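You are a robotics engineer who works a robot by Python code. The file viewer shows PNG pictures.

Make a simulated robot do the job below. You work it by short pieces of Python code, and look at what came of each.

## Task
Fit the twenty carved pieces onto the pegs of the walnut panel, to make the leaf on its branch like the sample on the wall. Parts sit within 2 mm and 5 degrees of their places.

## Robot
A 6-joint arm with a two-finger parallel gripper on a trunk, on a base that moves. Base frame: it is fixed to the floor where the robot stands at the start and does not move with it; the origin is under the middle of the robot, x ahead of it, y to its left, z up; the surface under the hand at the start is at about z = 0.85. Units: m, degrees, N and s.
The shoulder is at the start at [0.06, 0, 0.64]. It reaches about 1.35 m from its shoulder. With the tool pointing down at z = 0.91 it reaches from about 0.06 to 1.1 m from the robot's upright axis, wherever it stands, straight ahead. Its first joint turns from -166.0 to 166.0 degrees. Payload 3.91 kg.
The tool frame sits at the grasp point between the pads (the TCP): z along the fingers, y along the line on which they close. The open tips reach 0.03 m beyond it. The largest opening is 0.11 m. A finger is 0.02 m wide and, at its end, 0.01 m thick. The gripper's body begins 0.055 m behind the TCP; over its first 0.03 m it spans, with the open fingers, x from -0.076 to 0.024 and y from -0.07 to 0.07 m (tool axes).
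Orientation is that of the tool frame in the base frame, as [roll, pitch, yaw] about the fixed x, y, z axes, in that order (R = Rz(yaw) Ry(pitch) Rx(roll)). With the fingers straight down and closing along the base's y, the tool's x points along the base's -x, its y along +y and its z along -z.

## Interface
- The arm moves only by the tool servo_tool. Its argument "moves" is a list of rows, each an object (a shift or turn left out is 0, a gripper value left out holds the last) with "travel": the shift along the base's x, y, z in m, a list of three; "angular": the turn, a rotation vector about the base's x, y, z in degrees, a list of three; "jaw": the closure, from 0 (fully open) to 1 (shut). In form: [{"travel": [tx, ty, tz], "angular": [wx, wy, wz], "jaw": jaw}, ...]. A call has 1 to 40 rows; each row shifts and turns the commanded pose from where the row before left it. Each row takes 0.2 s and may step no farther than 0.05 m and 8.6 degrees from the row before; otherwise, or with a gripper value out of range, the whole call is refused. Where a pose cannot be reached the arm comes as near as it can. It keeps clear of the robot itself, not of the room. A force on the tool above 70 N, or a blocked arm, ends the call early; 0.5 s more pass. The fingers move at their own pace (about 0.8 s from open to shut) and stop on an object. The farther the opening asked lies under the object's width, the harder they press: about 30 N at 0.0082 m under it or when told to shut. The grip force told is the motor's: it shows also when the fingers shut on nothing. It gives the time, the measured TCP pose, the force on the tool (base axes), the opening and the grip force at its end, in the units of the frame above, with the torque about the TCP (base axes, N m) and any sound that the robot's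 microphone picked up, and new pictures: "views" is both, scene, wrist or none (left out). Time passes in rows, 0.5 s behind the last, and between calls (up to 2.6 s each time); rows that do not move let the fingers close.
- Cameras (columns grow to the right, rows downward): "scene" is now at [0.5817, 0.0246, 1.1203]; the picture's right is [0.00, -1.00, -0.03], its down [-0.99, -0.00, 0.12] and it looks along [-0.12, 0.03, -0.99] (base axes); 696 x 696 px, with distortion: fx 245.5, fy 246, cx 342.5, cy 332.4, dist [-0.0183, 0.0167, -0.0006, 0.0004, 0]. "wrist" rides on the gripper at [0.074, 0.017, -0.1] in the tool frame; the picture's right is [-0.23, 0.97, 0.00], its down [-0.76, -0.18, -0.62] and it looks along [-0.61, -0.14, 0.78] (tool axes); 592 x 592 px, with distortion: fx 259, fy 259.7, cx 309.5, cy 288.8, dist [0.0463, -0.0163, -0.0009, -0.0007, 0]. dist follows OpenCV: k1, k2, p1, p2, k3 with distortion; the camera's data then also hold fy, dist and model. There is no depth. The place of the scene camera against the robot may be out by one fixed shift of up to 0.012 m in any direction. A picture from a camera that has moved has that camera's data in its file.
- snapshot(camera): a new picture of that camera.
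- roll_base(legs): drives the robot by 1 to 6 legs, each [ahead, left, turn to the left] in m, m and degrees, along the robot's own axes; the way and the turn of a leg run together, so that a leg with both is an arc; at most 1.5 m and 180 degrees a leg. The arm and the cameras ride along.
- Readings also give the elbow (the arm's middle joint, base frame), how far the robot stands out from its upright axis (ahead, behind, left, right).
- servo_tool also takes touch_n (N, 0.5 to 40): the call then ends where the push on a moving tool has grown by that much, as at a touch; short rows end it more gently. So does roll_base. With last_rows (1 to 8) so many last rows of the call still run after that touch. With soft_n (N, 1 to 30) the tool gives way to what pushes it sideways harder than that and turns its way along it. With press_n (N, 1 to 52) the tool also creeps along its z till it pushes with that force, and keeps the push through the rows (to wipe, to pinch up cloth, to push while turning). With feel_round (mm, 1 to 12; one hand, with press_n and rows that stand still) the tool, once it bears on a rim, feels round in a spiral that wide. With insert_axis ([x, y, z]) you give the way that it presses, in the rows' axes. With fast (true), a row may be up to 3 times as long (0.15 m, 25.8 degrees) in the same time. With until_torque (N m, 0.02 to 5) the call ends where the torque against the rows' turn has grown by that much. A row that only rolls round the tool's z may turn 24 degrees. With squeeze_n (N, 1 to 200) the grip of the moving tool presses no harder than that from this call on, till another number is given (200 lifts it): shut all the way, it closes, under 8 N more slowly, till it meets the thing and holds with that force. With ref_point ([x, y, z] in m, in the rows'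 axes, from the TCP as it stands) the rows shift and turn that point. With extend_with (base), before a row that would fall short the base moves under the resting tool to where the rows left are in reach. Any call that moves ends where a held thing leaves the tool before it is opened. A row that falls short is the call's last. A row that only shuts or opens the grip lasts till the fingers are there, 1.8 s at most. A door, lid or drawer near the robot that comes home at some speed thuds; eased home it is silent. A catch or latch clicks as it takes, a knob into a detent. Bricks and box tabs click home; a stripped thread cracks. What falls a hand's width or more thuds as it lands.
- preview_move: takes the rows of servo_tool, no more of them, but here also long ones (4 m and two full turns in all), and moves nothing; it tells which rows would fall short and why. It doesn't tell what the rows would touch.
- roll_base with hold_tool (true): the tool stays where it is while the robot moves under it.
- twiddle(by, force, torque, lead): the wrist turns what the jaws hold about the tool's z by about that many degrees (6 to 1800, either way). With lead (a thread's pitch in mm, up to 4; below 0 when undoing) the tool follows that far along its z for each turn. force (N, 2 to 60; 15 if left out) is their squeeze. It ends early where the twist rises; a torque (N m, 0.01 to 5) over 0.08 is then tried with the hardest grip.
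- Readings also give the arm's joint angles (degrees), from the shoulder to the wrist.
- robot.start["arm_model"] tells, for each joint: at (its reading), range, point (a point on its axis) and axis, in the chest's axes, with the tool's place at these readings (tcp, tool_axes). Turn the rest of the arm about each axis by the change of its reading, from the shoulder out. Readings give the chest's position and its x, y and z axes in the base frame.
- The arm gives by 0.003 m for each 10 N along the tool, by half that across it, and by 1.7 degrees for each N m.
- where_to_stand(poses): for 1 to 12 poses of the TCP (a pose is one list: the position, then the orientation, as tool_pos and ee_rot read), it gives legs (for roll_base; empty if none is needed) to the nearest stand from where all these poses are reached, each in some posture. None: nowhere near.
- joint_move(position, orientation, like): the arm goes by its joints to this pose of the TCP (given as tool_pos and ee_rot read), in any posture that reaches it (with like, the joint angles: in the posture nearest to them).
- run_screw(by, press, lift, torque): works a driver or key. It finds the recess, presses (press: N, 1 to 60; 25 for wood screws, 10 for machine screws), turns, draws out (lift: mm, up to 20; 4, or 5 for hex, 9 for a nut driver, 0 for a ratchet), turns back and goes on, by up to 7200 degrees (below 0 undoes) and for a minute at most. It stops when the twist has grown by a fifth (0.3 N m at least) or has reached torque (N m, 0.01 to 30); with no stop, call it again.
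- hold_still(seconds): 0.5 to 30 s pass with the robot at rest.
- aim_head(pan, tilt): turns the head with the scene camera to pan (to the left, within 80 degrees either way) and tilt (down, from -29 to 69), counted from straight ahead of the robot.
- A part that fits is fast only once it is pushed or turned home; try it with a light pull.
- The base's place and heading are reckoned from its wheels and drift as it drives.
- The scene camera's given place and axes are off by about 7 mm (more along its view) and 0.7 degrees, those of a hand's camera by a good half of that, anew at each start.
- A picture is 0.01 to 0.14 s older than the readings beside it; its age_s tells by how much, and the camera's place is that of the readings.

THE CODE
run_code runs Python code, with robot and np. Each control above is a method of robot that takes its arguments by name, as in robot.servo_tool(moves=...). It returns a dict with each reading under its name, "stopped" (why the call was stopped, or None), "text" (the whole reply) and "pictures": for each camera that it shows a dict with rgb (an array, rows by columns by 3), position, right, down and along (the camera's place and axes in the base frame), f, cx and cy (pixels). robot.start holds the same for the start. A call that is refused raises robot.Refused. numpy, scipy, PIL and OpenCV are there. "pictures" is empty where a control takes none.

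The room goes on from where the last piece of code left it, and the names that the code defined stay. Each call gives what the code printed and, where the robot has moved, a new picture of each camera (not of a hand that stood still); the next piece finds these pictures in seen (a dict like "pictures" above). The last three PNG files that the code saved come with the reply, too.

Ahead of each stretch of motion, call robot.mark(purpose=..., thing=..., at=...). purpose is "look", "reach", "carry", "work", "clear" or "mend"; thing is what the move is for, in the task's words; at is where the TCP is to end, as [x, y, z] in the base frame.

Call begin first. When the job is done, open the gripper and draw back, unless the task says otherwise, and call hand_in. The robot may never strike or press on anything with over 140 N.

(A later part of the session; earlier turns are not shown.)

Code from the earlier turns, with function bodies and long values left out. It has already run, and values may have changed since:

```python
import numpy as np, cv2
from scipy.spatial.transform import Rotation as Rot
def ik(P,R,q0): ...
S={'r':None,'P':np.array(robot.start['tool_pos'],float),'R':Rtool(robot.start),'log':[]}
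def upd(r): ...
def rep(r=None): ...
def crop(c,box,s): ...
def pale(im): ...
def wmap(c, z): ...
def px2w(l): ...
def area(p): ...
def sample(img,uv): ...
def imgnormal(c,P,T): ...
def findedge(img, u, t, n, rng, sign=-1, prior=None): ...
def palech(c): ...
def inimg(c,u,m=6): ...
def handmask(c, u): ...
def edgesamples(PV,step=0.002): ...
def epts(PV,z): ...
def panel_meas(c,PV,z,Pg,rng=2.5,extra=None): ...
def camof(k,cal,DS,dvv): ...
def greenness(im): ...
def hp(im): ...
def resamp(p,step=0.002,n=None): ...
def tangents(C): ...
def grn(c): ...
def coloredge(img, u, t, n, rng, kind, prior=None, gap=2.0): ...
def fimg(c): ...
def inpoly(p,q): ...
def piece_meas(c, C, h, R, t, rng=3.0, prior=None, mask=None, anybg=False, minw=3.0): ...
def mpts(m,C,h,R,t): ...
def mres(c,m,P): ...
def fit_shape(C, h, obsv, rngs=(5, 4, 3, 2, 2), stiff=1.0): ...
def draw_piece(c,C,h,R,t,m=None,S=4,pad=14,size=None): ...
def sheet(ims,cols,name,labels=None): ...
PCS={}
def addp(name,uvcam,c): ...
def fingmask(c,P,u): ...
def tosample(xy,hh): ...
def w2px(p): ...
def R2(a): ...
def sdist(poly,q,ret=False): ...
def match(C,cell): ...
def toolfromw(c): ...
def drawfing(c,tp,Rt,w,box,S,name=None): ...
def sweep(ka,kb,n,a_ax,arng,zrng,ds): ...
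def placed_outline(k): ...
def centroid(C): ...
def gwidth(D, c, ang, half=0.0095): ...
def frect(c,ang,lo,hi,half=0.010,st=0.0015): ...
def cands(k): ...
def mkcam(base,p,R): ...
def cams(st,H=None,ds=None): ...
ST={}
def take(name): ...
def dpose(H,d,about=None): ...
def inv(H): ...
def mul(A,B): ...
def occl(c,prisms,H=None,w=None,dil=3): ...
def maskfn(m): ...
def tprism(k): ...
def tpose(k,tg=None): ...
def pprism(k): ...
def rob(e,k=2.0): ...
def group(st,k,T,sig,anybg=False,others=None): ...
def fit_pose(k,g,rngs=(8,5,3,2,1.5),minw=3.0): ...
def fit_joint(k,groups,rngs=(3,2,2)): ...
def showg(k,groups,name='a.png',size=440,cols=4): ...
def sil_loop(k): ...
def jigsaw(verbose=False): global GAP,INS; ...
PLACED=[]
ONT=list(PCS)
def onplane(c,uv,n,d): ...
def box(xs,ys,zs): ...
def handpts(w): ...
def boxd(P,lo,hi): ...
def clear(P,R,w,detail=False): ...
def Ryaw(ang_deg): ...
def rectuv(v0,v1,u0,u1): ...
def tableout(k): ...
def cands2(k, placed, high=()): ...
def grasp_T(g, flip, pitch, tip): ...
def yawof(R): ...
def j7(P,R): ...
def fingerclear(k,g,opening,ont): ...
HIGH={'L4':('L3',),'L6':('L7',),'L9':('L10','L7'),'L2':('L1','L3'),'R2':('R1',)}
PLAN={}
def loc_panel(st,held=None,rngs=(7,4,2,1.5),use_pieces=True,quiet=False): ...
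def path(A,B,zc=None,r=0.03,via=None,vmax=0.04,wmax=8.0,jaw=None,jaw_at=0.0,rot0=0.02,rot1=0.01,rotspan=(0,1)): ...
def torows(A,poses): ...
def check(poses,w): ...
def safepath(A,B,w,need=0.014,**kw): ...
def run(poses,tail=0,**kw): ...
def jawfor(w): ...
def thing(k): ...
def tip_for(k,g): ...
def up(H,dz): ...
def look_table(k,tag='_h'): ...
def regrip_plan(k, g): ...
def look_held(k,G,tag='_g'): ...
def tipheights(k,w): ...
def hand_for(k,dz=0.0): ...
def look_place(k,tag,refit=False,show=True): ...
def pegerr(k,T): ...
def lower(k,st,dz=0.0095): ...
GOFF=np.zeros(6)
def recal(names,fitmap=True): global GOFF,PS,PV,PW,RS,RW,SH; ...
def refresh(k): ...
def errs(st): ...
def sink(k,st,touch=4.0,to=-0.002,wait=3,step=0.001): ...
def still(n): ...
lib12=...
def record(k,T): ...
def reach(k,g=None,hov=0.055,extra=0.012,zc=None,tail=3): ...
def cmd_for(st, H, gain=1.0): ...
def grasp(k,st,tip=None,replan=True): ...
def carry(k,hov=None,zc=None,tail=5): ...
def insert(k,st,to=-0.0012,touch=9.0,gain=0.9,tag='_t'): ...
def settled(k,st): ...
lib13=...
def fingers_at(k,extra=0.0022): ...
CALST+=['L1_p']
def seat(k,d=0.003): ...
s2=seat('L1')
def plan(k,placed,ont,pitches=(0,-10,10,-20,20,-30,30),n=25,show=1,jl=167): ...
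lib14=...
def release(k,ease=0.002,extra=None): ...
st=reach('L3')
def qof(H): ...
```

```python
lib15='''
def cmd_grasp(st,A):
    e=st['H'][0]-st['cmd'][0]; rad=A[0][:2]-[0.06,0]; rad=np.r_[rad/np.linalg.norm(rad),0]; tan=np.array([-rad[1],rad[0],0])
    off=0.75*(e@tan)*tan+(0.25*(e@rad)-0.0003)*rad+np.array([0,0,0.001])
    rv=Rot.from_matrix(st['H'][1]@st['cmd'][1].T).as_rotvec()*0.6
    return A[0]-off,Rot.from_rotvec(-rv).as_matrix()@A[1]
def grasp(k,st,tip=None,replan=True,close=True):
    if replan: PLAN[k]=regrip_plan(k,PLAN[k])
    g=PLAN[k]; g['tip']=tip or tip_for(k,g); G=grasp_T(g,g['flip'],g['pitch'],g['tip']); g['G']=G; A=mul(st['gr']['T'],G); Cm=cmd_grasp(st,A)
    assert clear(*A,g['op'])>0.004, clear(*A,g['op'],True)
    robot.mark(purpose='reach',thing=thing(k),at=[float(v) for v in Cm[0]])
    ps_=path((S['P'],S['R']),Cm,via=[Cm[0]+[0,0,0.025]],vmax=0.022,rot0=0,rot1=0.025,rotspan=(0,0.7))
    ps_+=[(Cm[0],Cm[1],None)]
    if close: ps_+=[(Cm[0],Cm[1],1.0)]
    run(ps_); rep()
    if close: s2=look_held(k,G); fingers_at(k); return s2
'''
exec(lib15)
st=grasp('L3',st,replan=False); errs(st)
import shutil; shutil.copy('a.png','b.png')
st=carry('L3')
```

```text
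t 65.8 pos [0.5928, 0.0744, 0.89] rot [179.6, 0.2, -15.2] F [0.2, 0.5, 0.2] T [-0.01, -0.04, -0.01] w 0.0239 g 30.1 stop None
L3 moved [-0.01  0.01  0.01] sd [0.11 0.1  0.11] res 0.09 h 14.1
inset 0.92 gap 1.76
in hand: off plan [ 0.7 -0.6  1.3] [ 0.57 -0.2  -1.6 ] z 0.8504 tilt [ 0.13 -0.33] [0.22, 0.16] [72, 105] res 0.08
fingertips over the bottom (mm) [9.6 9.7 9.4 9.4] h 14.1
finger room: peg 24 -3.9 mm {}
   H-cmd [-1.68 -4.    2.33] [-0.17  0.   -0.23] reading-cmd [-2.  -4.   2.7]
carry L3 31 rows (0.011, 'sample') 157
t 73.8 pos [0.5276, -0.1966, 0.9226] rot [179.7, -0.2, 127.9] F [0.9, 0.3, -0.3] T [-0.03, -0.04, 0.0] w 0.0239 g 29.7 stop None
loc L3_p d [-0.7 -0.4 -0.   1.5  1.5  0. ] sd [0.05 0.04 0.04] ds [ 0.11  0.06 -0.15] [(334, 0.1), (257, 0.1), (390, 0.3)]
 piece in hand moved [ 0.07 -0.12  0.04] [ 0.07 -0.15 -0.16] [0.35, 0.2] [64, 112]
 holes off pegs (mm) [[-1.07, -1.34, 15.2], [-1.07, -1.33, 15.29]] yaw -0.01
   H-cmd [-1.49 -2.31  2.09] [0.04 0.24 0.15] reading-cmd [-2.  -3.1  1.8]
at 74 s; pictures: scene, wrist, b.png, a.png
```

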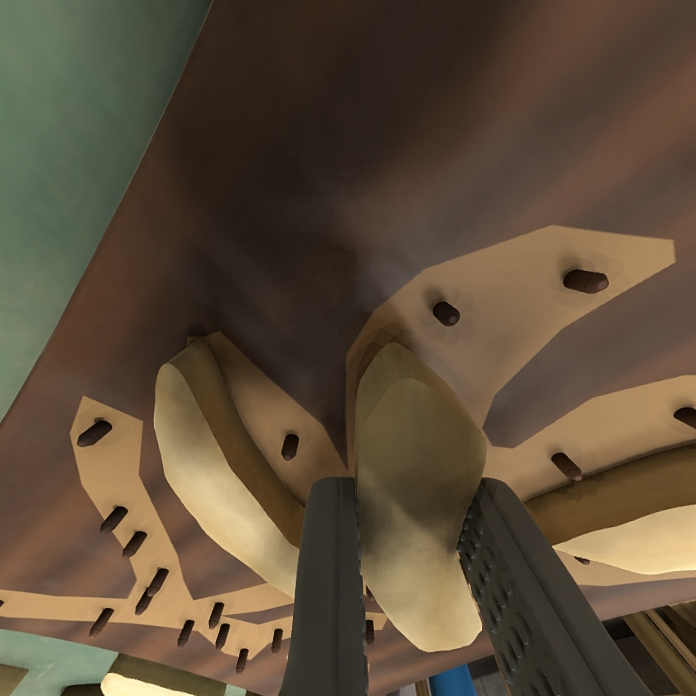

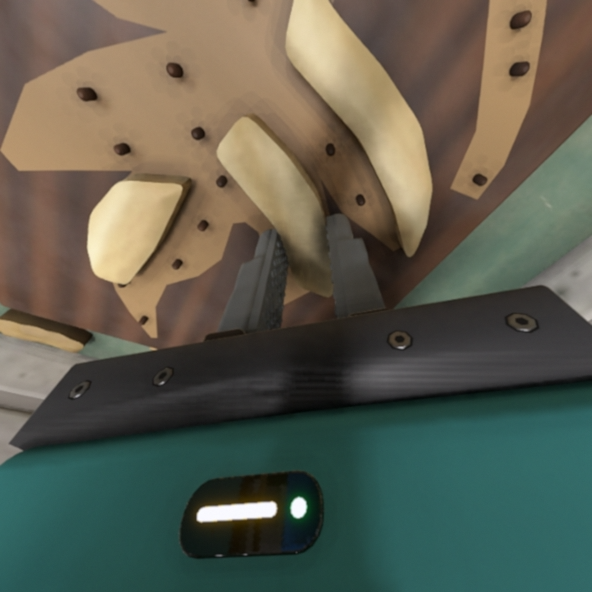

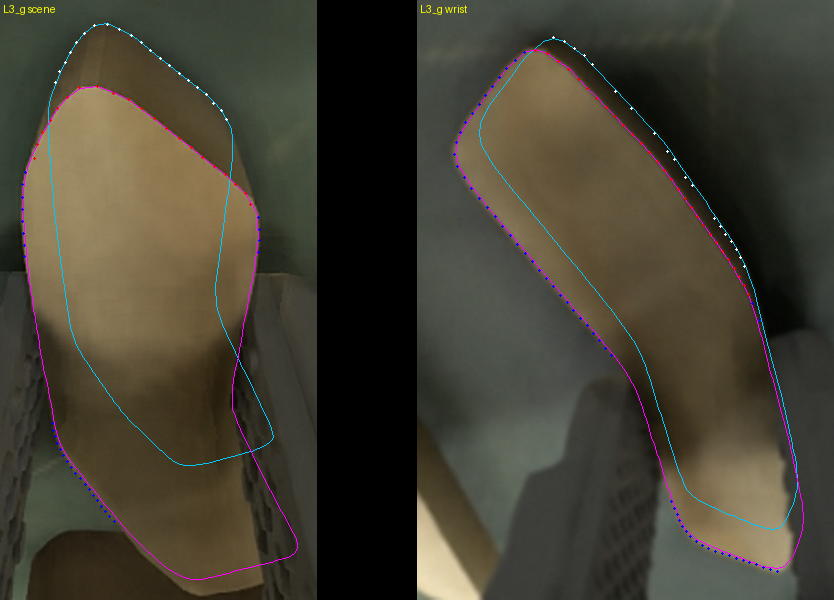

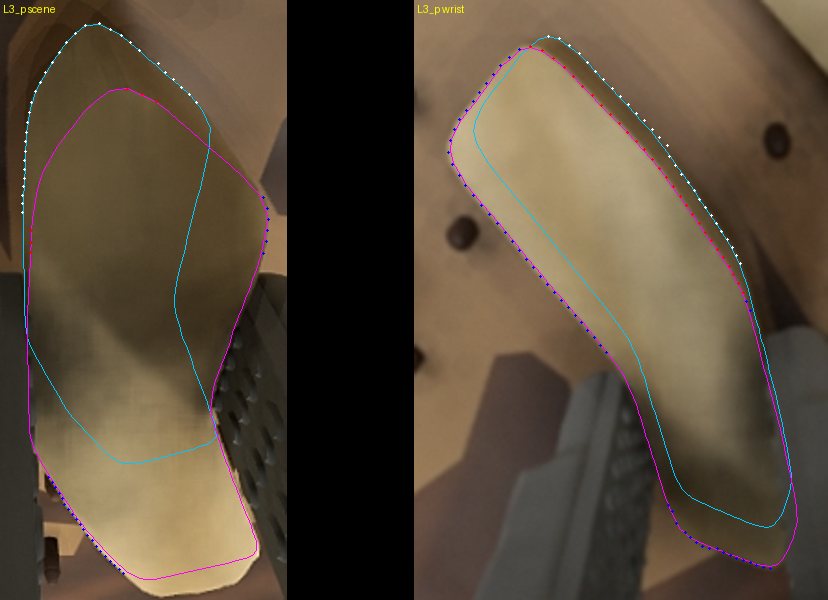

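```python
OFFV=np.array([-0.0009,-0.0016,0.0014])
lib16='''
def lateral(st): return np.linalg.norm(st['err'][:,:2],axis=1).max()
def place(k,st,floor=0.0092,tol=0.6,to=-0.0035,touch=9.0,go_in=True):
    for i in range(3):
        if lateral(st)<tol: break
        z=st['err'][:,2].min()/1e3; dz=max(floor,z-0.005) if z>floor else z
        Cm=cmd_for(st,hand_for(k,dz),1.0); Cm0=cmd_for(st,hand_for(k,z),1.0); d=(Cm0[0]-S['P'])*[1,1,0]*0.15; Cm=(Cm[0]-d,Cm[1])
        run([(np.r_[Cm[0][:2],(S['P'][2]*2+Cm[0][2])/3],Cm[1],None),(Cm[0],Cm[1],None)],tail=3); st=look_place(k,'_q%d'%i,show=False)
    if lateral(st)>1.0 or not go_in: print('not inserted'); return st
    return insert(k,st,to=to,touch=touch)
def insert(k,st,to=-0.0035,touch=9.0,tag='_t'):
    Cm=cmd_for(st,hand_for(k,0),1.0); Cm=(Cm[0]-(Cm[0]-S['P'])*[.2,.2,0],Cm[1]); z0=S['P'][2]-Cm[0][2]
    zs=[z0-0.0007]
    while zs[-1]>to+1e-5: zs.append(max(zs[-1]-(0.003 if zs[-1]>0.0115 else 0.0015),to))
    ps_=[(Cm[0]+[0,0,z],Cm[1],None) for z in zs]; PCS[k]['seatcmd']=Cm
    robot.mark(purpose='carry',thing=thing(k),at=[float(v) for v in Cm[0]])
    rows=torows((S['P'],S['R']),ps_); r=upd(robot.servo_tool(moves=rows,touch_n=touch)); S['P'],S['R']=ps_[-1][0].copy(),Cm[1]
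    print('t',r['clock'],'F',r['contact_force'],'T',r['wrist_torque'],(r['stopped'] or '')[:60],r.get('sound',''))
    s2=look_place(k,tag)
    if r['stopped']: S['P']=Cm[0]+[0,0,s2['err'][:,2].mean()/1e3+(st['H'][0]-st['cmd'][0])[2]]; s2['cmd']=(S['P'].copy(),S['R'].copy())
    s2['own']=pegerr(k,s2['gr']['T']); print(' piece itself:',s2['own'].round(2).tolist(),'tilt',np.degrees(s2['gr']['T'][1][:2,2]).round(1))
    return s2
def finish(k,s2):
    assert s2['own'][:,2].max()<0.6 and np.abs(s2['own'][:,:2]).max()<1.3, 'not seated'
    record(k,s2['gr']['T']); release(k,ease=float(np.clip(S['r']['contact_force'][2],0,10))*0.00035+0.0003)
'''
exec(lib16)
exec(lib12.split('def cmd_for')[0].split("def reach")[0].split('def release')[0])
src=lib12[lib12.index('def reach'):lib12.index('def cmd_for')]+lib12[lib12.index('def carry'):lib12.index('def insert')]
exec(src.replace('GOFF[:3]','OFFV'))
s2=place('L3',st)
```

```text
loc L3_q0 d [-0.8 -0.5 -0.3  1.5  0.9 -0.3] sd [0.05 0.04 0.04] ds [ 0.08  0.04 -0.16] [(292, 0.09), (227, 0.1), (368, 0.28)]
 piece in hand moved [ 0.06 -0.01  0.08] [ 0.02 -0.07 -0.06] [0.43, 0.2] [75, 108]
 holes off pegs (mm) [[-0.15, 1.32, 9.24], [-0.15, 1.32, 9.3]] yaw -0.00
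loc L3_q1 d [-0.8 -0.6  0.1  0.7  0.7  0.1] sd [0.05 0.04 0.04] ds [ 0.09  0.09 -0.16] [(303, 0.11), (227, 0.09), (370, 0.29)]
 piece in hand moved [ 0.02  0.03 -0.01] [-0.05  0.03 -0.03] [0.26, 0.16] [78, 109]
 holes off pegs (mm) [[0.57, -0.91, 9.09], [0.8, -0.68, 8.87]] yaw -0.49
loc L3_q2 d [-0.7 -0.4  0.1  0.3  1.   0.5] sd [0.05 0.04 0.04] ds [ 0.08  0.05 -0.15] [(293, 0.1), (227, 0.09), (371, 0.29)]
 piece in hand moved [-0.    0.04 -0.05] [-0.02  0.02 -0.03] [0.23, 0.17] [71, 107]
 holes off pegs (mm) [[0.32, 0.33, 8.79], [0.31, 0.32, 8.94]] yaw 0.01
t 79.0 F [2.1, 0.9, 4.6] T [0.02, 0.09, 0.03]  
loc L3_t d [-0.6 -0.7  0.1  1.   0.3  0.7] sd [0.04 0.03 0.04] ds [ 0.08  0.09 -0.15] [(254, 0.13), (206, 0.07), (338, 0.29)]
 piece in hand moved [-0.1   0.13  0.06] [ 0.14  0.26 -0.05] [0.41, 0.16] [72, 113]
 holes off pegs (mm) [[-0.13, -0.15, -0.56], [-0.14, -0.16, -0.73]] yaw 0.02
 piece itself: [[-0.24, -0.04, -0.61], [-0.22, -0.02, -0.59]] tilt [-0.1 -0.2]
at 79 s; pictures: scene, wrist, a.png
```

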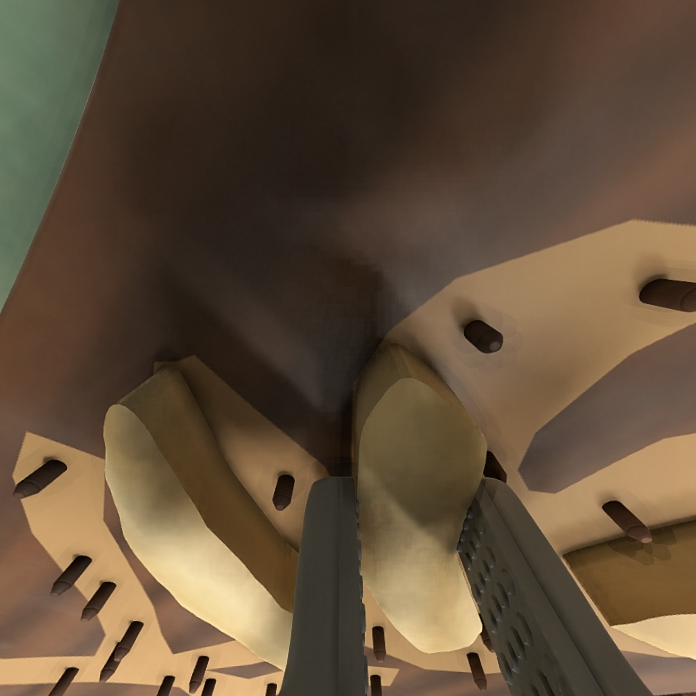

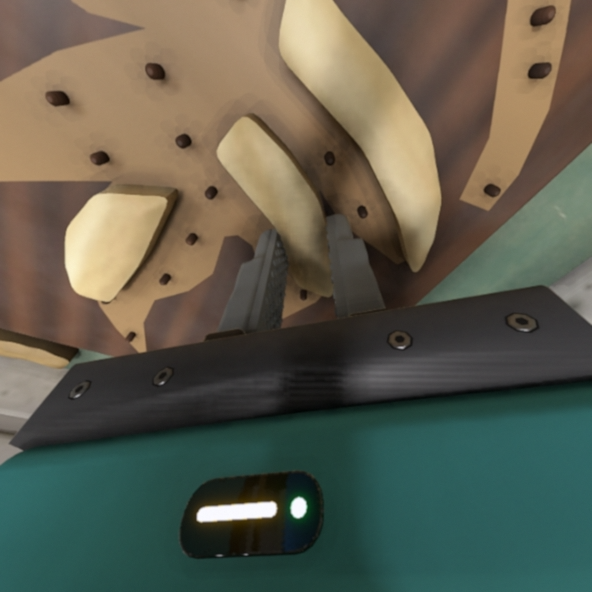

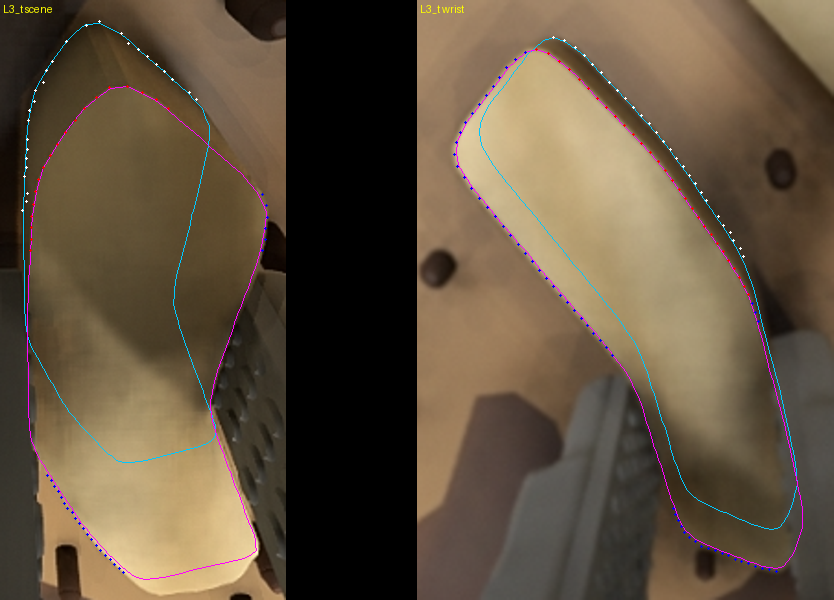

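```python
lib16=lib16.replace("d=(Cm0[0]-S['P'])*[1,1,0]*0.15; Cm=(Cm[0]-d,Cm[1])","d=(Cm0[0]-S['P'])*[1,1,0]; d=d*min(0.45,0.001/np.linalg.norm(d)); Cm=(Cm[0]-d,Rot.from_rotvec(0.7*Rot.from_matrix(Cm[1]@S['R'].T).as_rotvec()).as_matrix()@S['R'])").replace("tol=0.6","tol=0.8").replace("lateral(st)>1.0","lateral(st)>1.1").replace("Cm=(Cm[0]-(Cm[0]-S['P'])*[.2,.2,0],Cm[1])","Cm=(Cm[0]-(Cm[0]-S['P'])*[.4,.4,0],Rot.from_rotvec(0.7*Rot.from_matrix(Cm[1]@S['R'].T).as_rotvec()).as_matrix()@S['R'])")
exec(lib16); lib15=lib15.replace("np.array([0,0,0.001])","np.array([0,0,0.0018])"); exec(lib15)
finish('L3',s2); CALST+=['L3_p']; recal(CALST)
HIGHG=0.0034
PLAN['L4']=plan('L4',PLACED,ONT,pitches=(0,),show=3)
st=reach('L4'); rep(); errs(st)
```

```text
t 79.7 pos [0.5287, -0.1943, 0.9064] rot [179.3, 0.1, 127.9] F [0.4, 0.1, -0.2] T [0.0, -0.01, 0.0] w 0.0309 g 0.0 stop None
cal [-0.53  0.8   0.09  0.71  0.3  -0.03 -0.33  0.24  0.43  0.47  0.71 -0.06  0.11  0.7   0.37 -0.51 -1.01 -0.12 -0.3  -0.35 -0.18]
sd  [0.35 0.36 0.87 1.18 1.21 1.66 0.32 0.42 1.41 1.18 1.19 1.67 0.03 0.04 1.38 0.33 0.33 0.85 0.99 1.09 1.5 ]
map moved 0.021050667284476698 res [0.05, 0.05, 0.05, 0.06, 0.05, 0.04, 0.07, 0.06, 0.07, 0.06, 0.06, 0.07, 0.08, 0.09]
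[[-0.5, -0.8, -0.1], [-0.9, -1.2, -0.6], [-0.0, -0.6, -0.2], [-0.7, -1.6, 0.1], [-0.0, -1.3, -0.2], [-1.1, -1.5, 0.1], [-0.7, -0.4, -0.0]]
L4 tot 0.6 ang 61 w 30 s -3 ov 5 span 12 wedge 0.02 peg 2.5 nb {'L3': -11.5} | pitch 0 yaw 1>-28 j7 20>3 (0.023, 'bench') (0.041, 'bench') fc 10
L4 tot 0.6 ang 58 w 30 s 0 ov 8 span 18 wedge 0.00 peg 1.6 nb {'L3': -10.7} | pitch 0 yaw -1>-31 j7 23>6 (0.023, 'bench') (0.041, 'bench') fc 10
L4 tot 0.6 ang 59 w 29 s -3 ov 5 span 15 wedge 0.00 peg 2.2 nb {'L3': -11.1} | pitch 0 yaw 0>-30 j7 22>5 (0.023, 'bench') (0.041, 'bench') fc 10
reach L4 12 rows (0.047, 'sample') 29
seen off by [ 0.8  0.5 -0.5] [-0.04 -0.03 -0.07] [0.15, 0.17] [127, 123]
shape res 0.09 h [16.  16.2 16.5]
L4 moved [ 0.06 -0.1  -0.06] sd [0.09 0.08 0.14] res 0.10 h 16.2
inset 0.93 gap 1.72
t 82.9 pos [0.3963, 0.1373, 0.9477] rot [179.9, -0.2, -178.7] F [-0.5, 0.1, 0.8] T [0.02, -0.01, 0.0] w 0.0421 g 0.0 stop None
   H-cmd [-0.5  -0.49  1.34] [ 0.06  0.29 -0.2 ] reading-cmd [ 0.  -1.4  1.1]
at 83 s; pictures: scene, wrist, a.png
```

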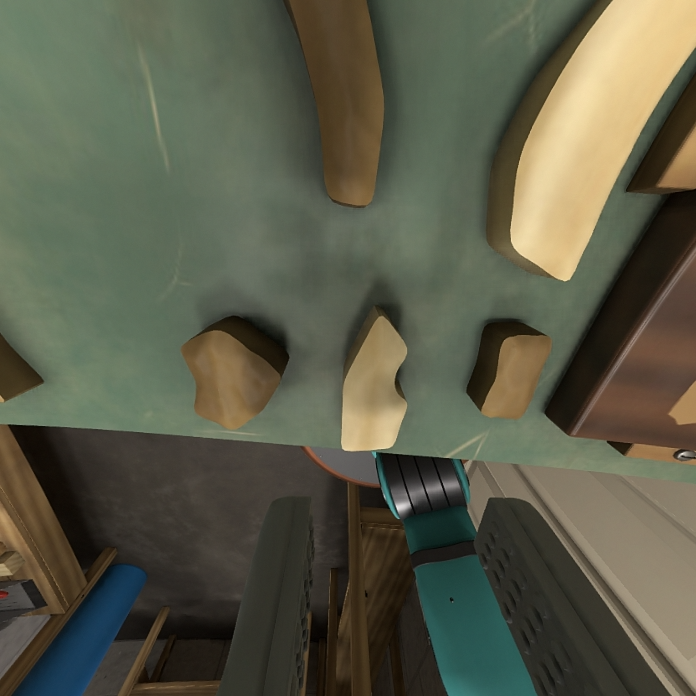

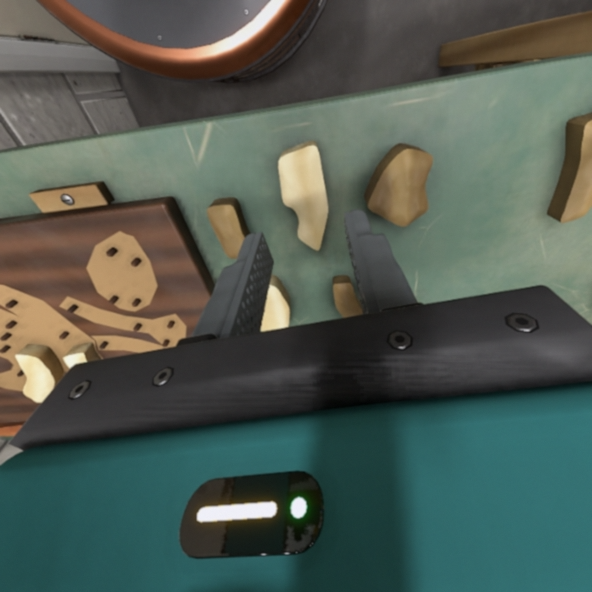

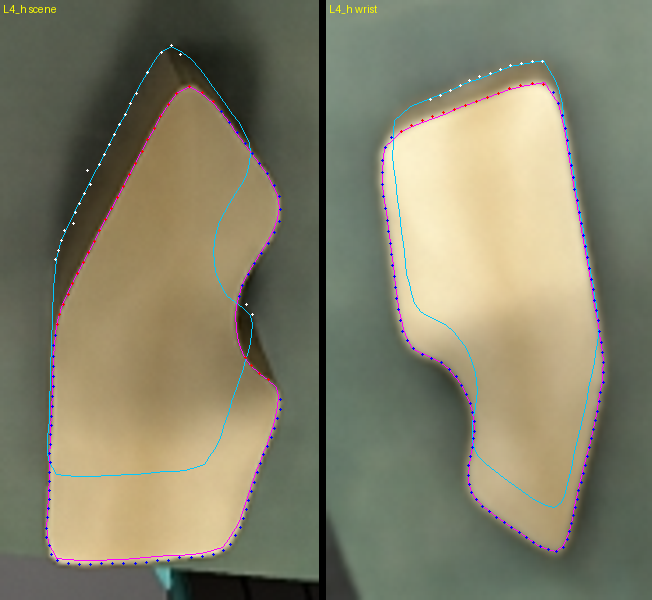

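```python
def choose(k,f,replace=True):
    g=PLAN[k]; cs=[c for c in cands2(k,PLACED,HIGH.get(k,())) if abs((np.degrees(c['ang']-g['ang'])+90)%180-90)<15]
    c=min(cs,key=f); n=dict(g); n.update(c)
    if abs(c['ang']-g['ang'])>np.pi/2: n['flip']=1-g['flip']
    PLAN[k]=n; print('grip w %.1f s %.0f ov %.0f span %.0f wedge %.2f peg %.1f'%(n['w']*1e3,n['s']*1e3,n['ov']*1e3,n['span']*1e3,n['wedge'],n['peg']*1e3),{j:round(float(d)*1e3,1) for j,d in n['nb'].items()},'fc %.1f'%(fingerclear(k,n,n['op'],ONT)*1e3))
highcost=lambda c:(c['s']/0.012)**2+2*np.exp(-max(c['ov'],0)/0.006)+(c['wedge']/0.4)**2
choose('L4',highcost)
def peek(k):
    g=PLAN[k]; s2=take(k+'_o'); T=mul(s2['H'],inv(g['G'])); gr=group(s2,k,T,[.003,.003,.002,.005,.005,.03]); fit_pose(k,gr); s2['gr']=gr
    d=(s2['H'][0]-mul(gr['T'],g['G'])[0])*1e3; print('hand off its grip pose (mm)',d.round(2),gr['e']); return s2,d
def close(k,d,lim=0.5):
    P=S['P']-np.array([0,0,d[2]*0.8e-3 if abs(d[2])>lim else 0])
    run(([(P,S['R'],None)]*2 if abs(d[2])>lim else [])+[(P,S['R'],1.0)]); rep(); s2=look_held(k,PLAN[k]['G']); fingers_at(k); return s2
grasp('L4',st,replan=False,close=False); s2,d=peek('L4')
st=close('L4',d)
```

```text
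grip w 29.8 s 0 ov 7 span 18 wedge 0.00 peg 1.5 {'L3': -10.7} fc 10.5
t 84.3 pos [0.3915, 0.1354, 0.8923] rot [180.0, 0.1, 178.4] F [0.4, 0.2, 0.0] T [0.01, 0.01, -0.01] w 0.0421 g 0.0 stop None
hand off its grip pose (mm) [-1.   -0.86 -1.41] [0.26, 0.36]
t 85.6 pos [0.3916, 0.1365, 0.8925] rot [180.0, 0.0, 178.4] F [0.3, -0.3, -0.6] T [0.0, 0.04, -0.02] w 0.0293 g 29.9 stop None
L4 moved [-0.01 -0.02  0.02] sd [0.08 0.08 0.14] res 0.08 h 16.1
inset 0.93 gap 1.72
in hand: off plan [-0.5  0.2 -0.6] [-0.13 -0.03  1.45] z 0.8502 tilt [ 0.  -0.2] [0.26, 0.4] [84, 92] res 0.10
fingertips over the bottom (mm) [12.2 12.2 12.3 12.3] h 16.1
finger room: peg 34 0.7 mm {'L3': -11.0}
at 86 s; pictures: scene, wrist, a.png
```

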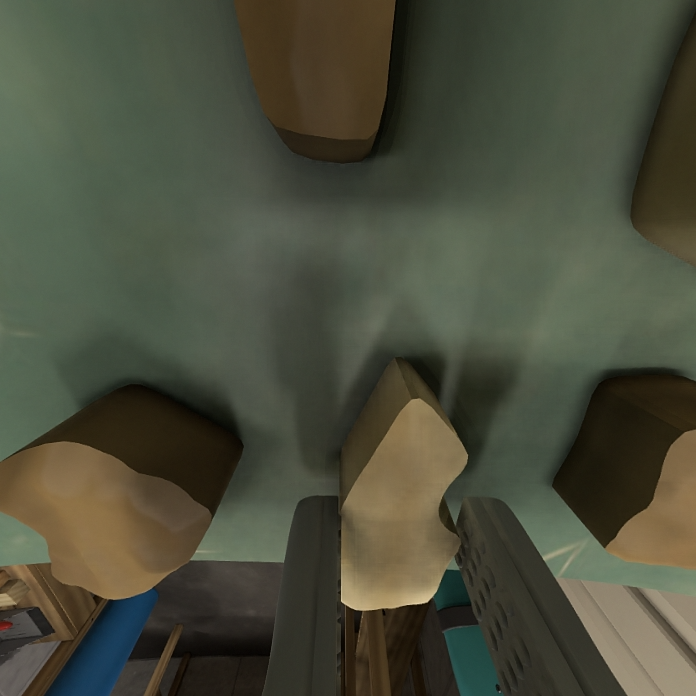

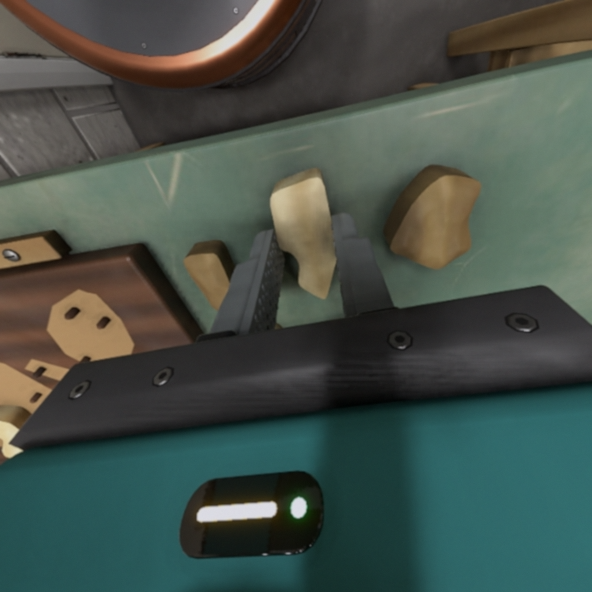

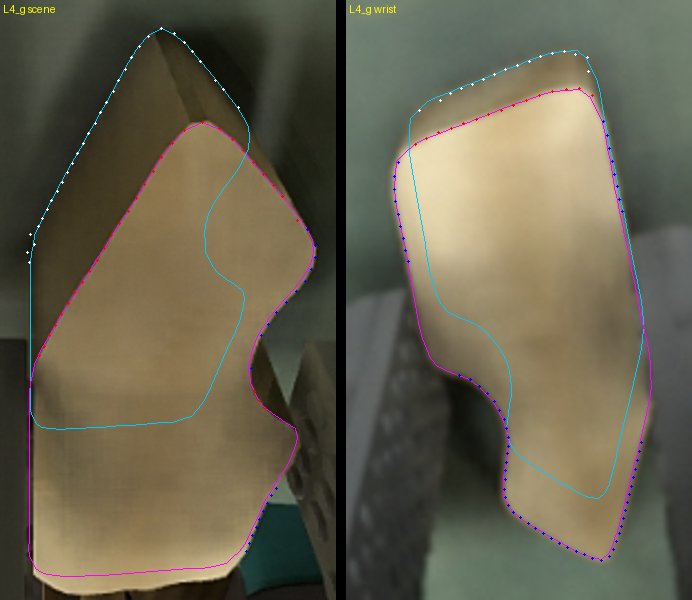

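```python
def nbtop(k):
    O=placed_outline(k); near=[np.median(PCS[j]['h']) for j in PLACED if sdist(placed_outline(j)[::2],O[::2]).min()<0.004]
    return max(near)+0.002 if near else 0.0092
def sinkto(k,st,dz):
    Cm=cmd_for(st,hand_for(k,dz),1.0); Cm=(Cm[0]-(Cm[0]-S['P'])*[.4,.4,0],Rot.from_rotvec(0.7*Rot.from_matrix(Cm[1]@S['R'].T).as_rotvec()).as_matrix()@S['R'])
    n=max(int(np.ceil((S['P'][2]-Cm[0][2])/0.0035)),1); ps_=[(np.r_[Cm[0][:2],z],Cm[1],None) for z in np.linspace(S['P'][2],Cm[0][2],n+1)[1:]]
    r=run(ps_,touch_n=5.0); return look_place(k,'_r',show=False)
st=carry('L4')
st=place('L4',st,floor=nbtop('L4'),go_in=False)
```

```text
carry L4 13 rows (0.047, 'bench') 25
t 89.3 pos [0.4951, -0.2049, 0.9322] rot [-179.7, -0.2, 149.6] F [0.1, 0.1, 0.0] T [-0.04, -0.01, -0.01] w 0.0291 g 29.7 stop None
loc L4_p d [-0.8 -0.7 -0.1  0.1  1.   0.6] sd [0.04 0.04 0.03] ds [ 0.06  0.05 -0.04] [(390, 0.08), (263, 0.06), (640, 0.39)]
 piece in hand moved [ 0.18  0.13 -0.07] [-0.01 -0.06 -0.01] [0.14, 0.28] [76, 87]
 holes off pegs (mm) [[0.02, -2.61, 21.22], [0.02, -2.61, 21.33]] yaw -0.00
   H-cmd [-0.89 -4.35  2.12] [0.02 0.23 0.01] reading-cmd [-0.3 -4.8  2.5]
loc L4_q0 d [-1.1 -0.6 -0.3  0.1  0.6  0.8] sd [0.04 0.04 0.03] ds [ 0.05  0.08 -0.03] [(350, 0.08), (269, 0.07), (592, 0.38)]
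 piece in hand moved [-0.01  0.   -0.03] [-0.05  0.02  0.02] [0.16, 0.28] [77, 89]
 holes off pegs (mm) [[0.2, -0.02, 16.65], [0.2, -0.02, 16.76]] yaw -0.00
not inserted
at 90 s; pictures: scene, wrist, a.png
```

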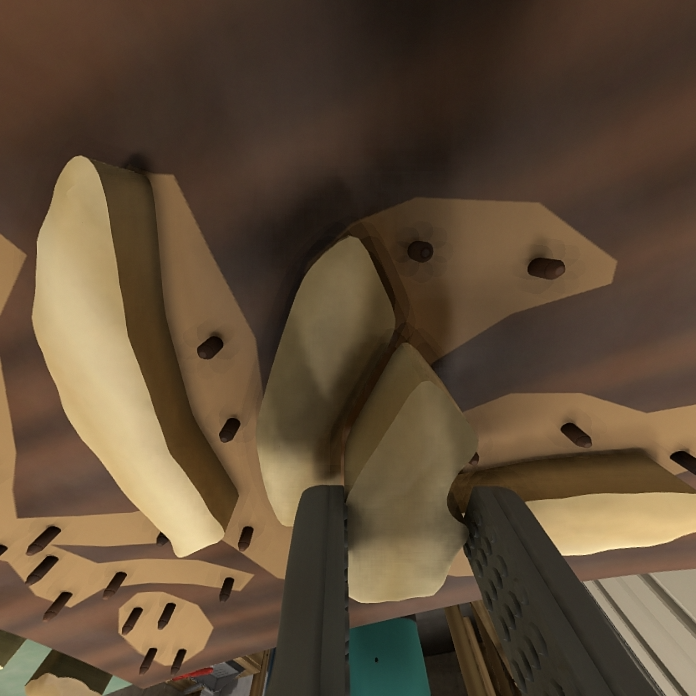

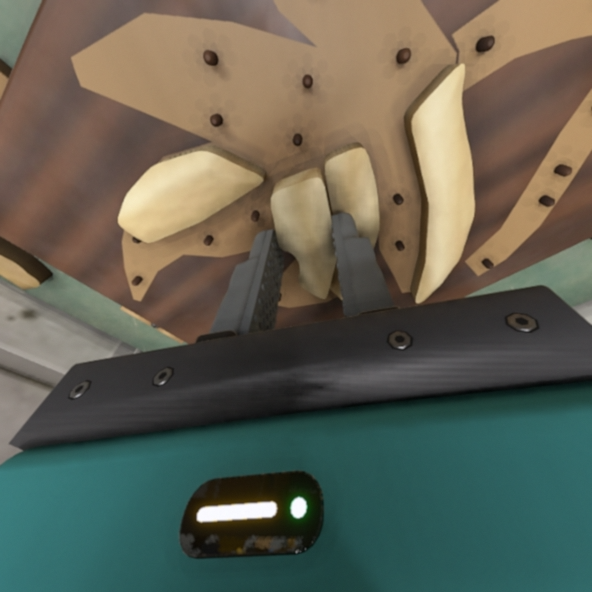

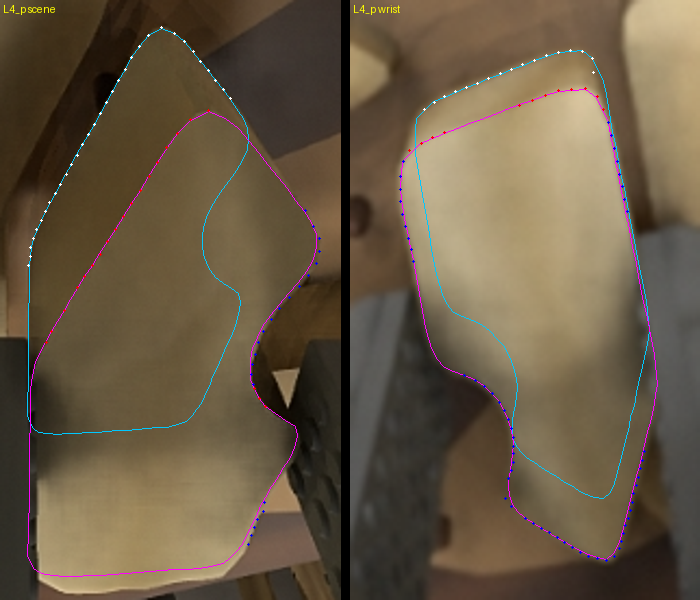

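```python
s2=insert('L4',st,to=0.0,touch=5.0)
```

```text
t 92.4 F [0.4, -1.0, 0.5] T [-0.06, 0.01, -0.01] stopped in row 8: the force on the tool changed by as much a 
loc L4_t d [-0.9 -0.9 -0.2 -0.1  1.1  0.3] sd [0.03 0.04 0.03] ds [ 0.05  0.11 -0.03] [(269, 0.09), (239, 0.07), (487, 0.3)]
 piece in hand moved [ 0.03  0.02 -0.09] [ 0.07 -0.04 -0.02] [0.23, 0.24] [69, 93]
 holes off pegs (mm) [[-0.31, 1.05, 6.25], [-0.32, 1.03, 6.02]] yaw 0.03
 piece itself: [[-0.29, 1.06, 6.16], [-0.29, 1.05, 5.92]] tilt [-0.5 -0.2]
at 92 s; pictures: scene, wrist, a.png
```

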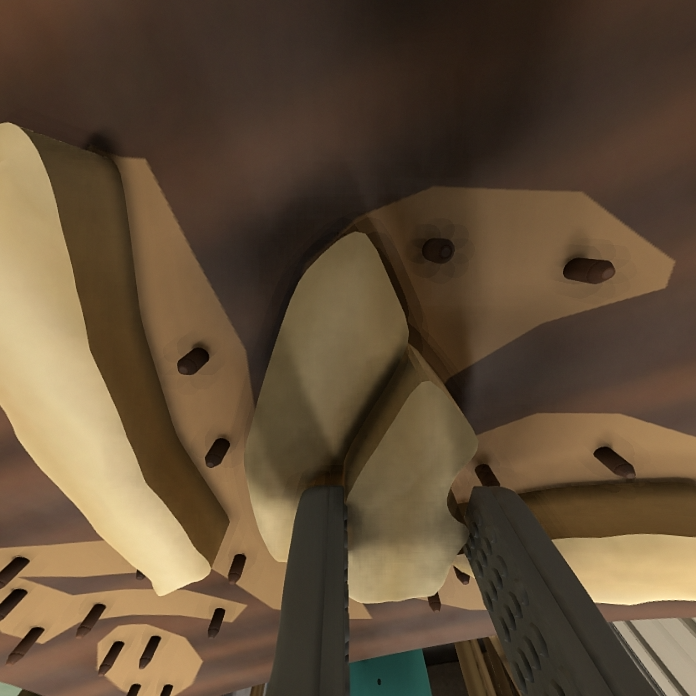

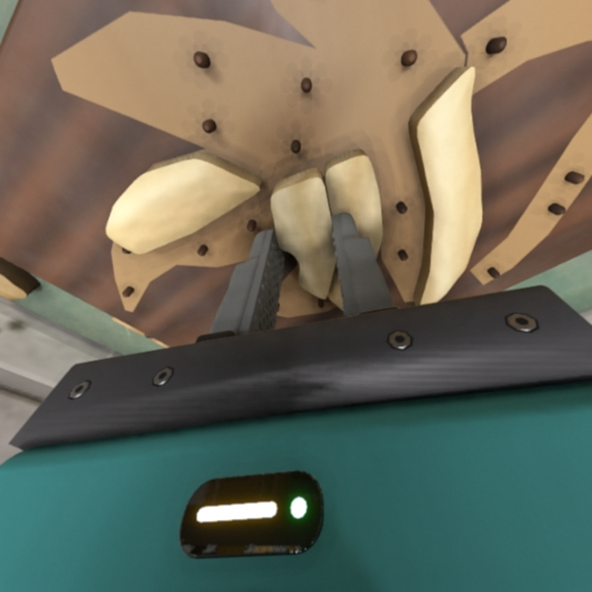

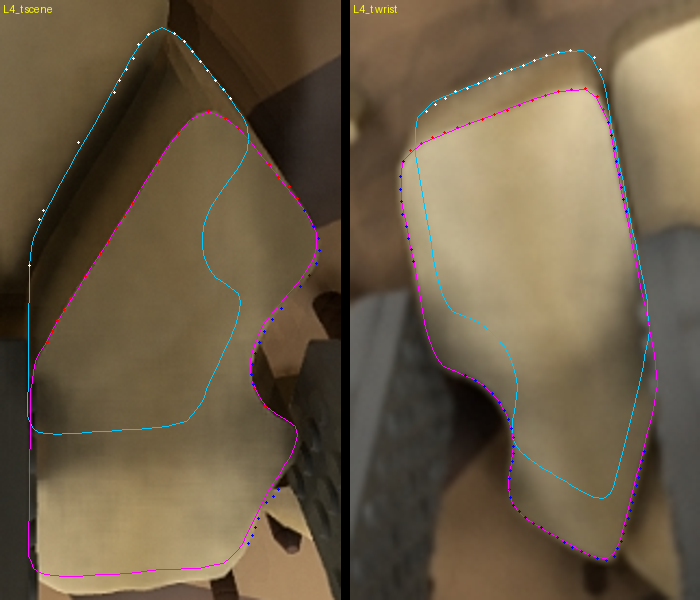

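```python
errs(s2)
def nudge(k,s2,to=0.0,touch=6.0,gain=0.8,tag='_t2'):
    e=s2['err'].mean(0)/1e3; P=S['P']-np.r_[e[:2]*gain,0]; n=max(int(np.ceil((e[2]-to)/0.001)),1)
    ps_=[(P,S['R'],None)]*2+[(P-[0,0,(e[2]-to)*(i+1)/n],S['R'],None) for i in range(n)]
    r=upd(robot.servo_tool(moves=torows((S['P'],S['R']),ps_),touch_n=touch)); print('t',r['clock'],'F',r['contact_force'],'T',r['wrist_torque'],(r['stopped'] or '')[:60])
    S['P']=ps_[-1][0].copy(); s3=look_place(k,tag)
    if r['stopped']: S['P']=P+[0,0,s3['err'][:,2].mean()/1e3-e[2]]; s3['cmd']=(S['P'].copy(),S['R'].copy())
    s3['own']=pegerr(k,s3['gr']['T']); print(' piece itself:',s3['own'].round(2).tolist(),'tilt',np.degrees(s3['gr']['T'][1][:2,2]).round(1)); return s3
s3=nudge('L4',s2)
```

```text
H-cmd [-1.4  -2.47 -0.  ] [ 0.2  -0.15  0.04] reading-cmd [ 0.3 -1.6 -0.2]
t 94.8 F [-0.8, -1.1, 0.9] T [0.02, 0.02, -0.03] stopped in row 9: the force on the tool changed by as much a
loc L4_t2 d [-1.1 -1.2 -0.1 -0.6  0.4  1. ] sd [0.03 0.04 0.03] ds [ 0.04  0.14 -0.03] [(271, 0.09), (234, 0.08), (466, 0.29)]
 piece in hand moved [ 0.2   0.07 -0.02] [ 0.24 -0.25  0.01] [0.22, 0.22] [69, 93]
 holes off pegs (mm) [[-0.3, 0.26, 4.17], [-0.3, 0.26, 3.98]] yaw 0.00
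 piece itself: [[-0.1, 0.33, 4.18], [-0.1, 0.32, 3.91]] tilt [-0.7 -0.5]
at 95 s; pictures: scene, wrist, a.png
```

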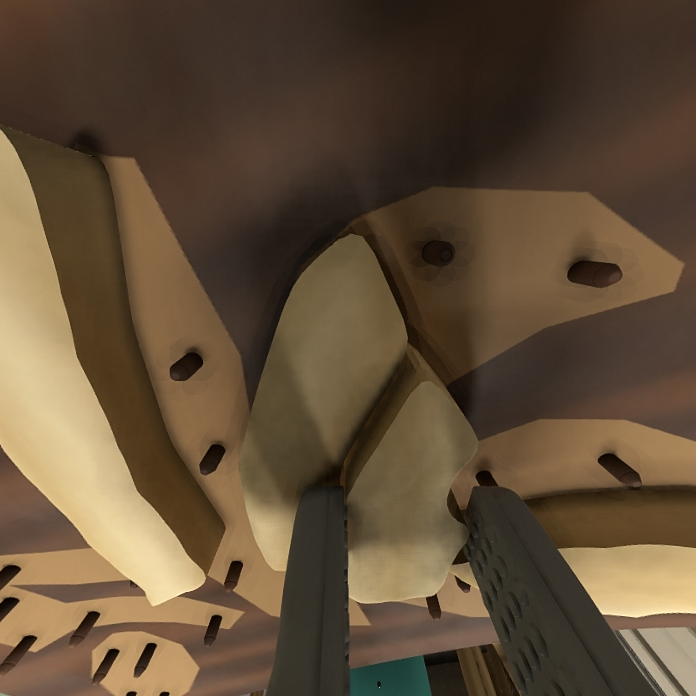

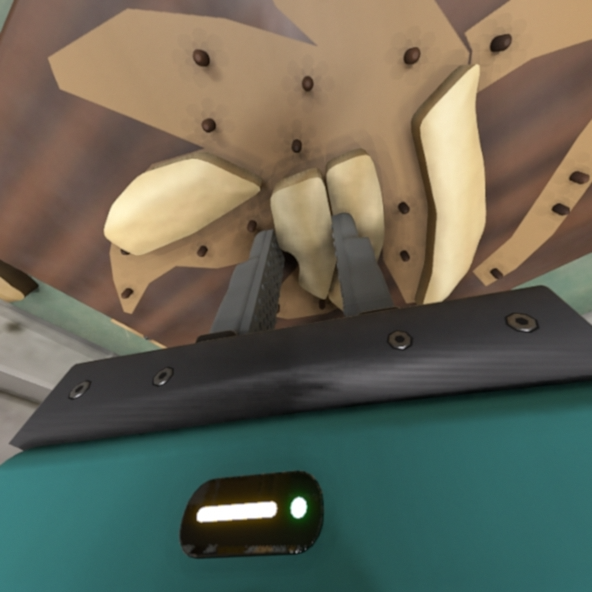

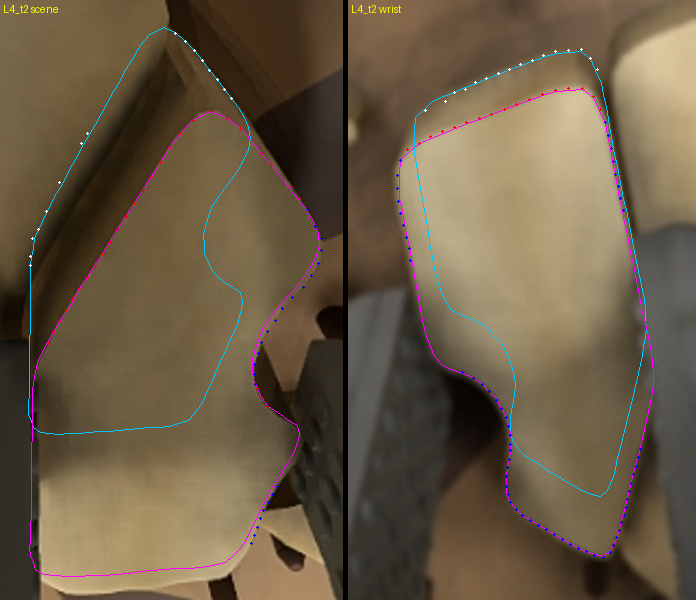

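```python
def look_free(k,tag='_f',z0=0.0,T0=None):
    st=take(k+tag); st['cover']=[k]; T0=T0 or up(tpose(k),z0)
    st['placed']=[j for j in st['placed'] if j!=k]
    loc_panel(st,held=(k,mul(inv(st['H0']),T0)),quiet=True); best=None
    for z in (0.0,0.004):
        gr=group(st,k,up(tpose(k),z),[.001,.001,.004,.03,.03,.02],anybg=True,others=[]); fit_pose(k,gr,rngs=(5,3,2,1.5))
        sc=sum((np.abs(mres(c,m,mpts(m,PCS[k]['C'],PCS[k]['h'],gr['T'][1],gr['T'][0])))<0.6).sum() for (c,_,_),m in zip(gr['cams'],gr['Ms']) if len(m))
        print(' from',z,'->',pegerr(k,gr['T']).round(2).tolist(),'tilt',np.degrees(gr['T'][1][:2,2]).round(1),'inliers',sc,gr['e'])
        if best is None or sc>best[0]: best=(sc,gr)
    st['gr']=best[1]; st['own']=pegerr(k,best[1]['T']); showg(k,[best[1]],size=600); return st
release('L4',ease=0.0006); sf=look_free('L4')
```

```text
t 95.5 pos [0.4961, -0.2013, 0.9152] rot [179.6, 0.2, 149.6] F [-0.2, 0.1, 0.6] T [0.02, -0.02, 0.03] w 0.0364 g 0.0 stop None
 from 0.0 -> [[-0.04, 0.35, -0.69], [-0.04, 0.36, -0.57]] tilt [-0.2 -0.7] inliers 206 [0.18, 0.15]
 from 0.004 -> [[-0.53, 0.22, 0.6], [-0.39, 0.49, 0.84]] tilt [ 0.1 -0.6] inliers 115 [0.59, 0.41]
at 96 s; pictures: scene, wrist, a.png
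```

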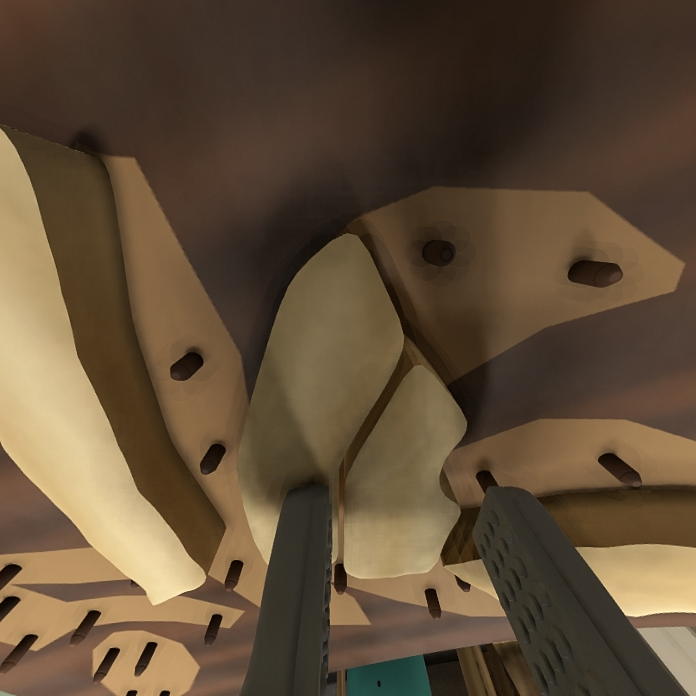

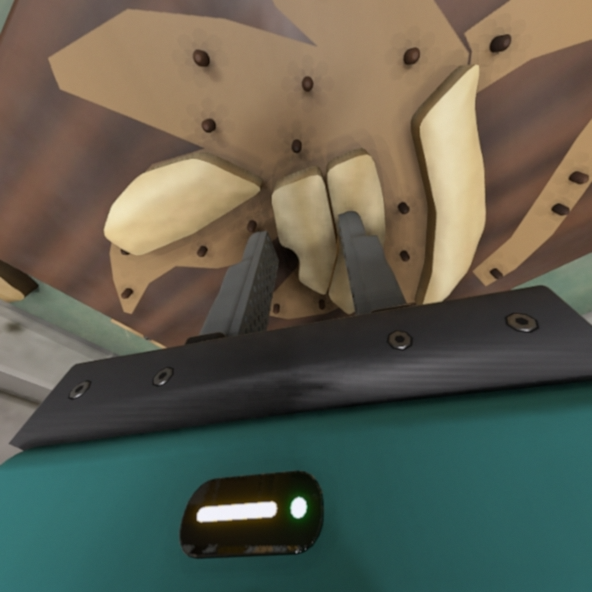

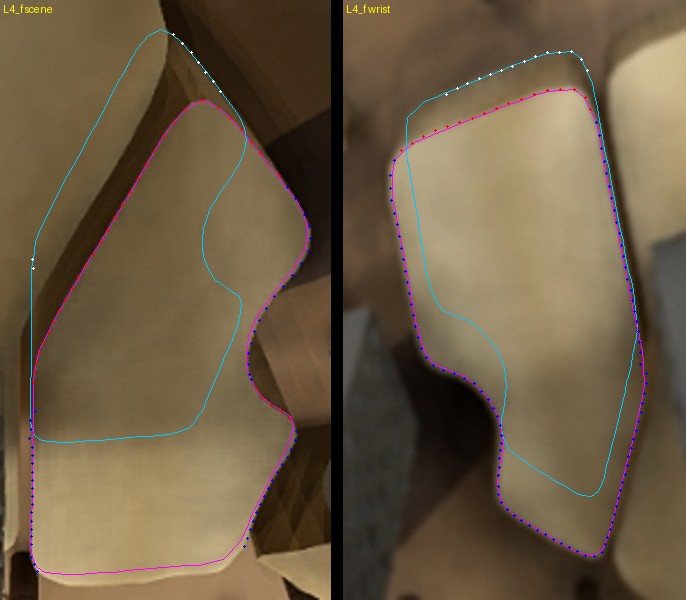

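```python
record('L4',sf['gr']['T'])
lib15=lib15.replace("np.array([0,0,0.0018])","np.array([0,0,0.0012])"); exec(lib15)
def pick(k,high=None):
    high=(k in HIGH) if high is None else high
    st=reach(k); errs(st); shutil.copy('a.png','c.png')
    if high:
        choose(k,highcost); grasp(k,st,replan=False,close=False); s2,d=peek(k); st=close(k,d,0.7)
    else: st=grasp(k,st)
    shutil.copy('a.png','b.png'); return st
PLAN['L6']=plan('L6',PLACED,ONT,pitches=(0,),show=2)
st=pick('L6')
```

```text
L6 tot 0.4 ang 163 w 32 s 0 ov 7 span 18 wedge 0.06 peg 28.9 nb {'L7': -10.7} | pitch 0 yaw -4>-106 j7 15>75 (0.023, 'bench') (0.041, 'bench') fc 4
L6 tot 0.4 ang 163 w 32 s 2 ov 7 span 18 wedge 0.04 peg 28.9 nb {'L7': -10.8} | pitch 0 yaw -4>-106 j7 15>75 (0.023, 'bench') (0.041, 'bench') fc 4
reach L6 10 rows (0.066, 'sample') 16
seen off by [ 0.2  0.8 -0.7] [ 0.01  0.02 -0.14] [0.13, 0.15] [163, 144]
shape res 0.08 h [15.8 16.2 16.5]
L6 moved [-0.01  0.01  0.  ] sd [0.04 0.08 0.11] res 0.09 h 16.2
inset 0.93 gap 1.70
   H-cmd [-2.43 -1.94 -0.92] [ 0.1   0.03 -0.2 ] reading-cmd [-2.3 -2.6 -1.1]
grip w 32.3 s 0 ov 6 span 18 wedge 0.06 peg 28.8 {'L7': -10.7} fc 4.1
t 99.5 pos [0.4938, 0.0842, 0.8891] rot [180.0, 0.0, 175.3] F [-0.4, -0.3, -0.2] T [0.0, -0.03, -0.02] w 0.0441 g 0.2 stop None
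hand off its grip pose (mm) [ 1.04  1.84 -3.11] [0.37, 0.41]
t 100.4 pos [0.4934, 0.0842, 0.8919] rot [179.8, 0.0, 175.4] F [-0.8, -1.0, 0.0] T [-0.06, -0.01, 0.0] w 0.0318 g 30.1 stop None
L6 moved [-0.    0.03  0.04] sd [0.04 0.08 0.11] res 0.09 h 16.1
inset 0.93 gap 1.71
in hand: off plan [ 0.5 -0.2 -1.1] [-0.14 -0.04 -0.14] z 0.8507 tilt [-0.04 -0.25] [0.34, 0.29] [114, 127] res 0.09
fingertips over the bottom (mm) [11.6 11.6 11.7 11.7] h 16.1
finger room: peg 26 28.1 mm {'L7': -11.0}
at 100 s; pictures: scene, wrist, c.png, a.png, b.png
```

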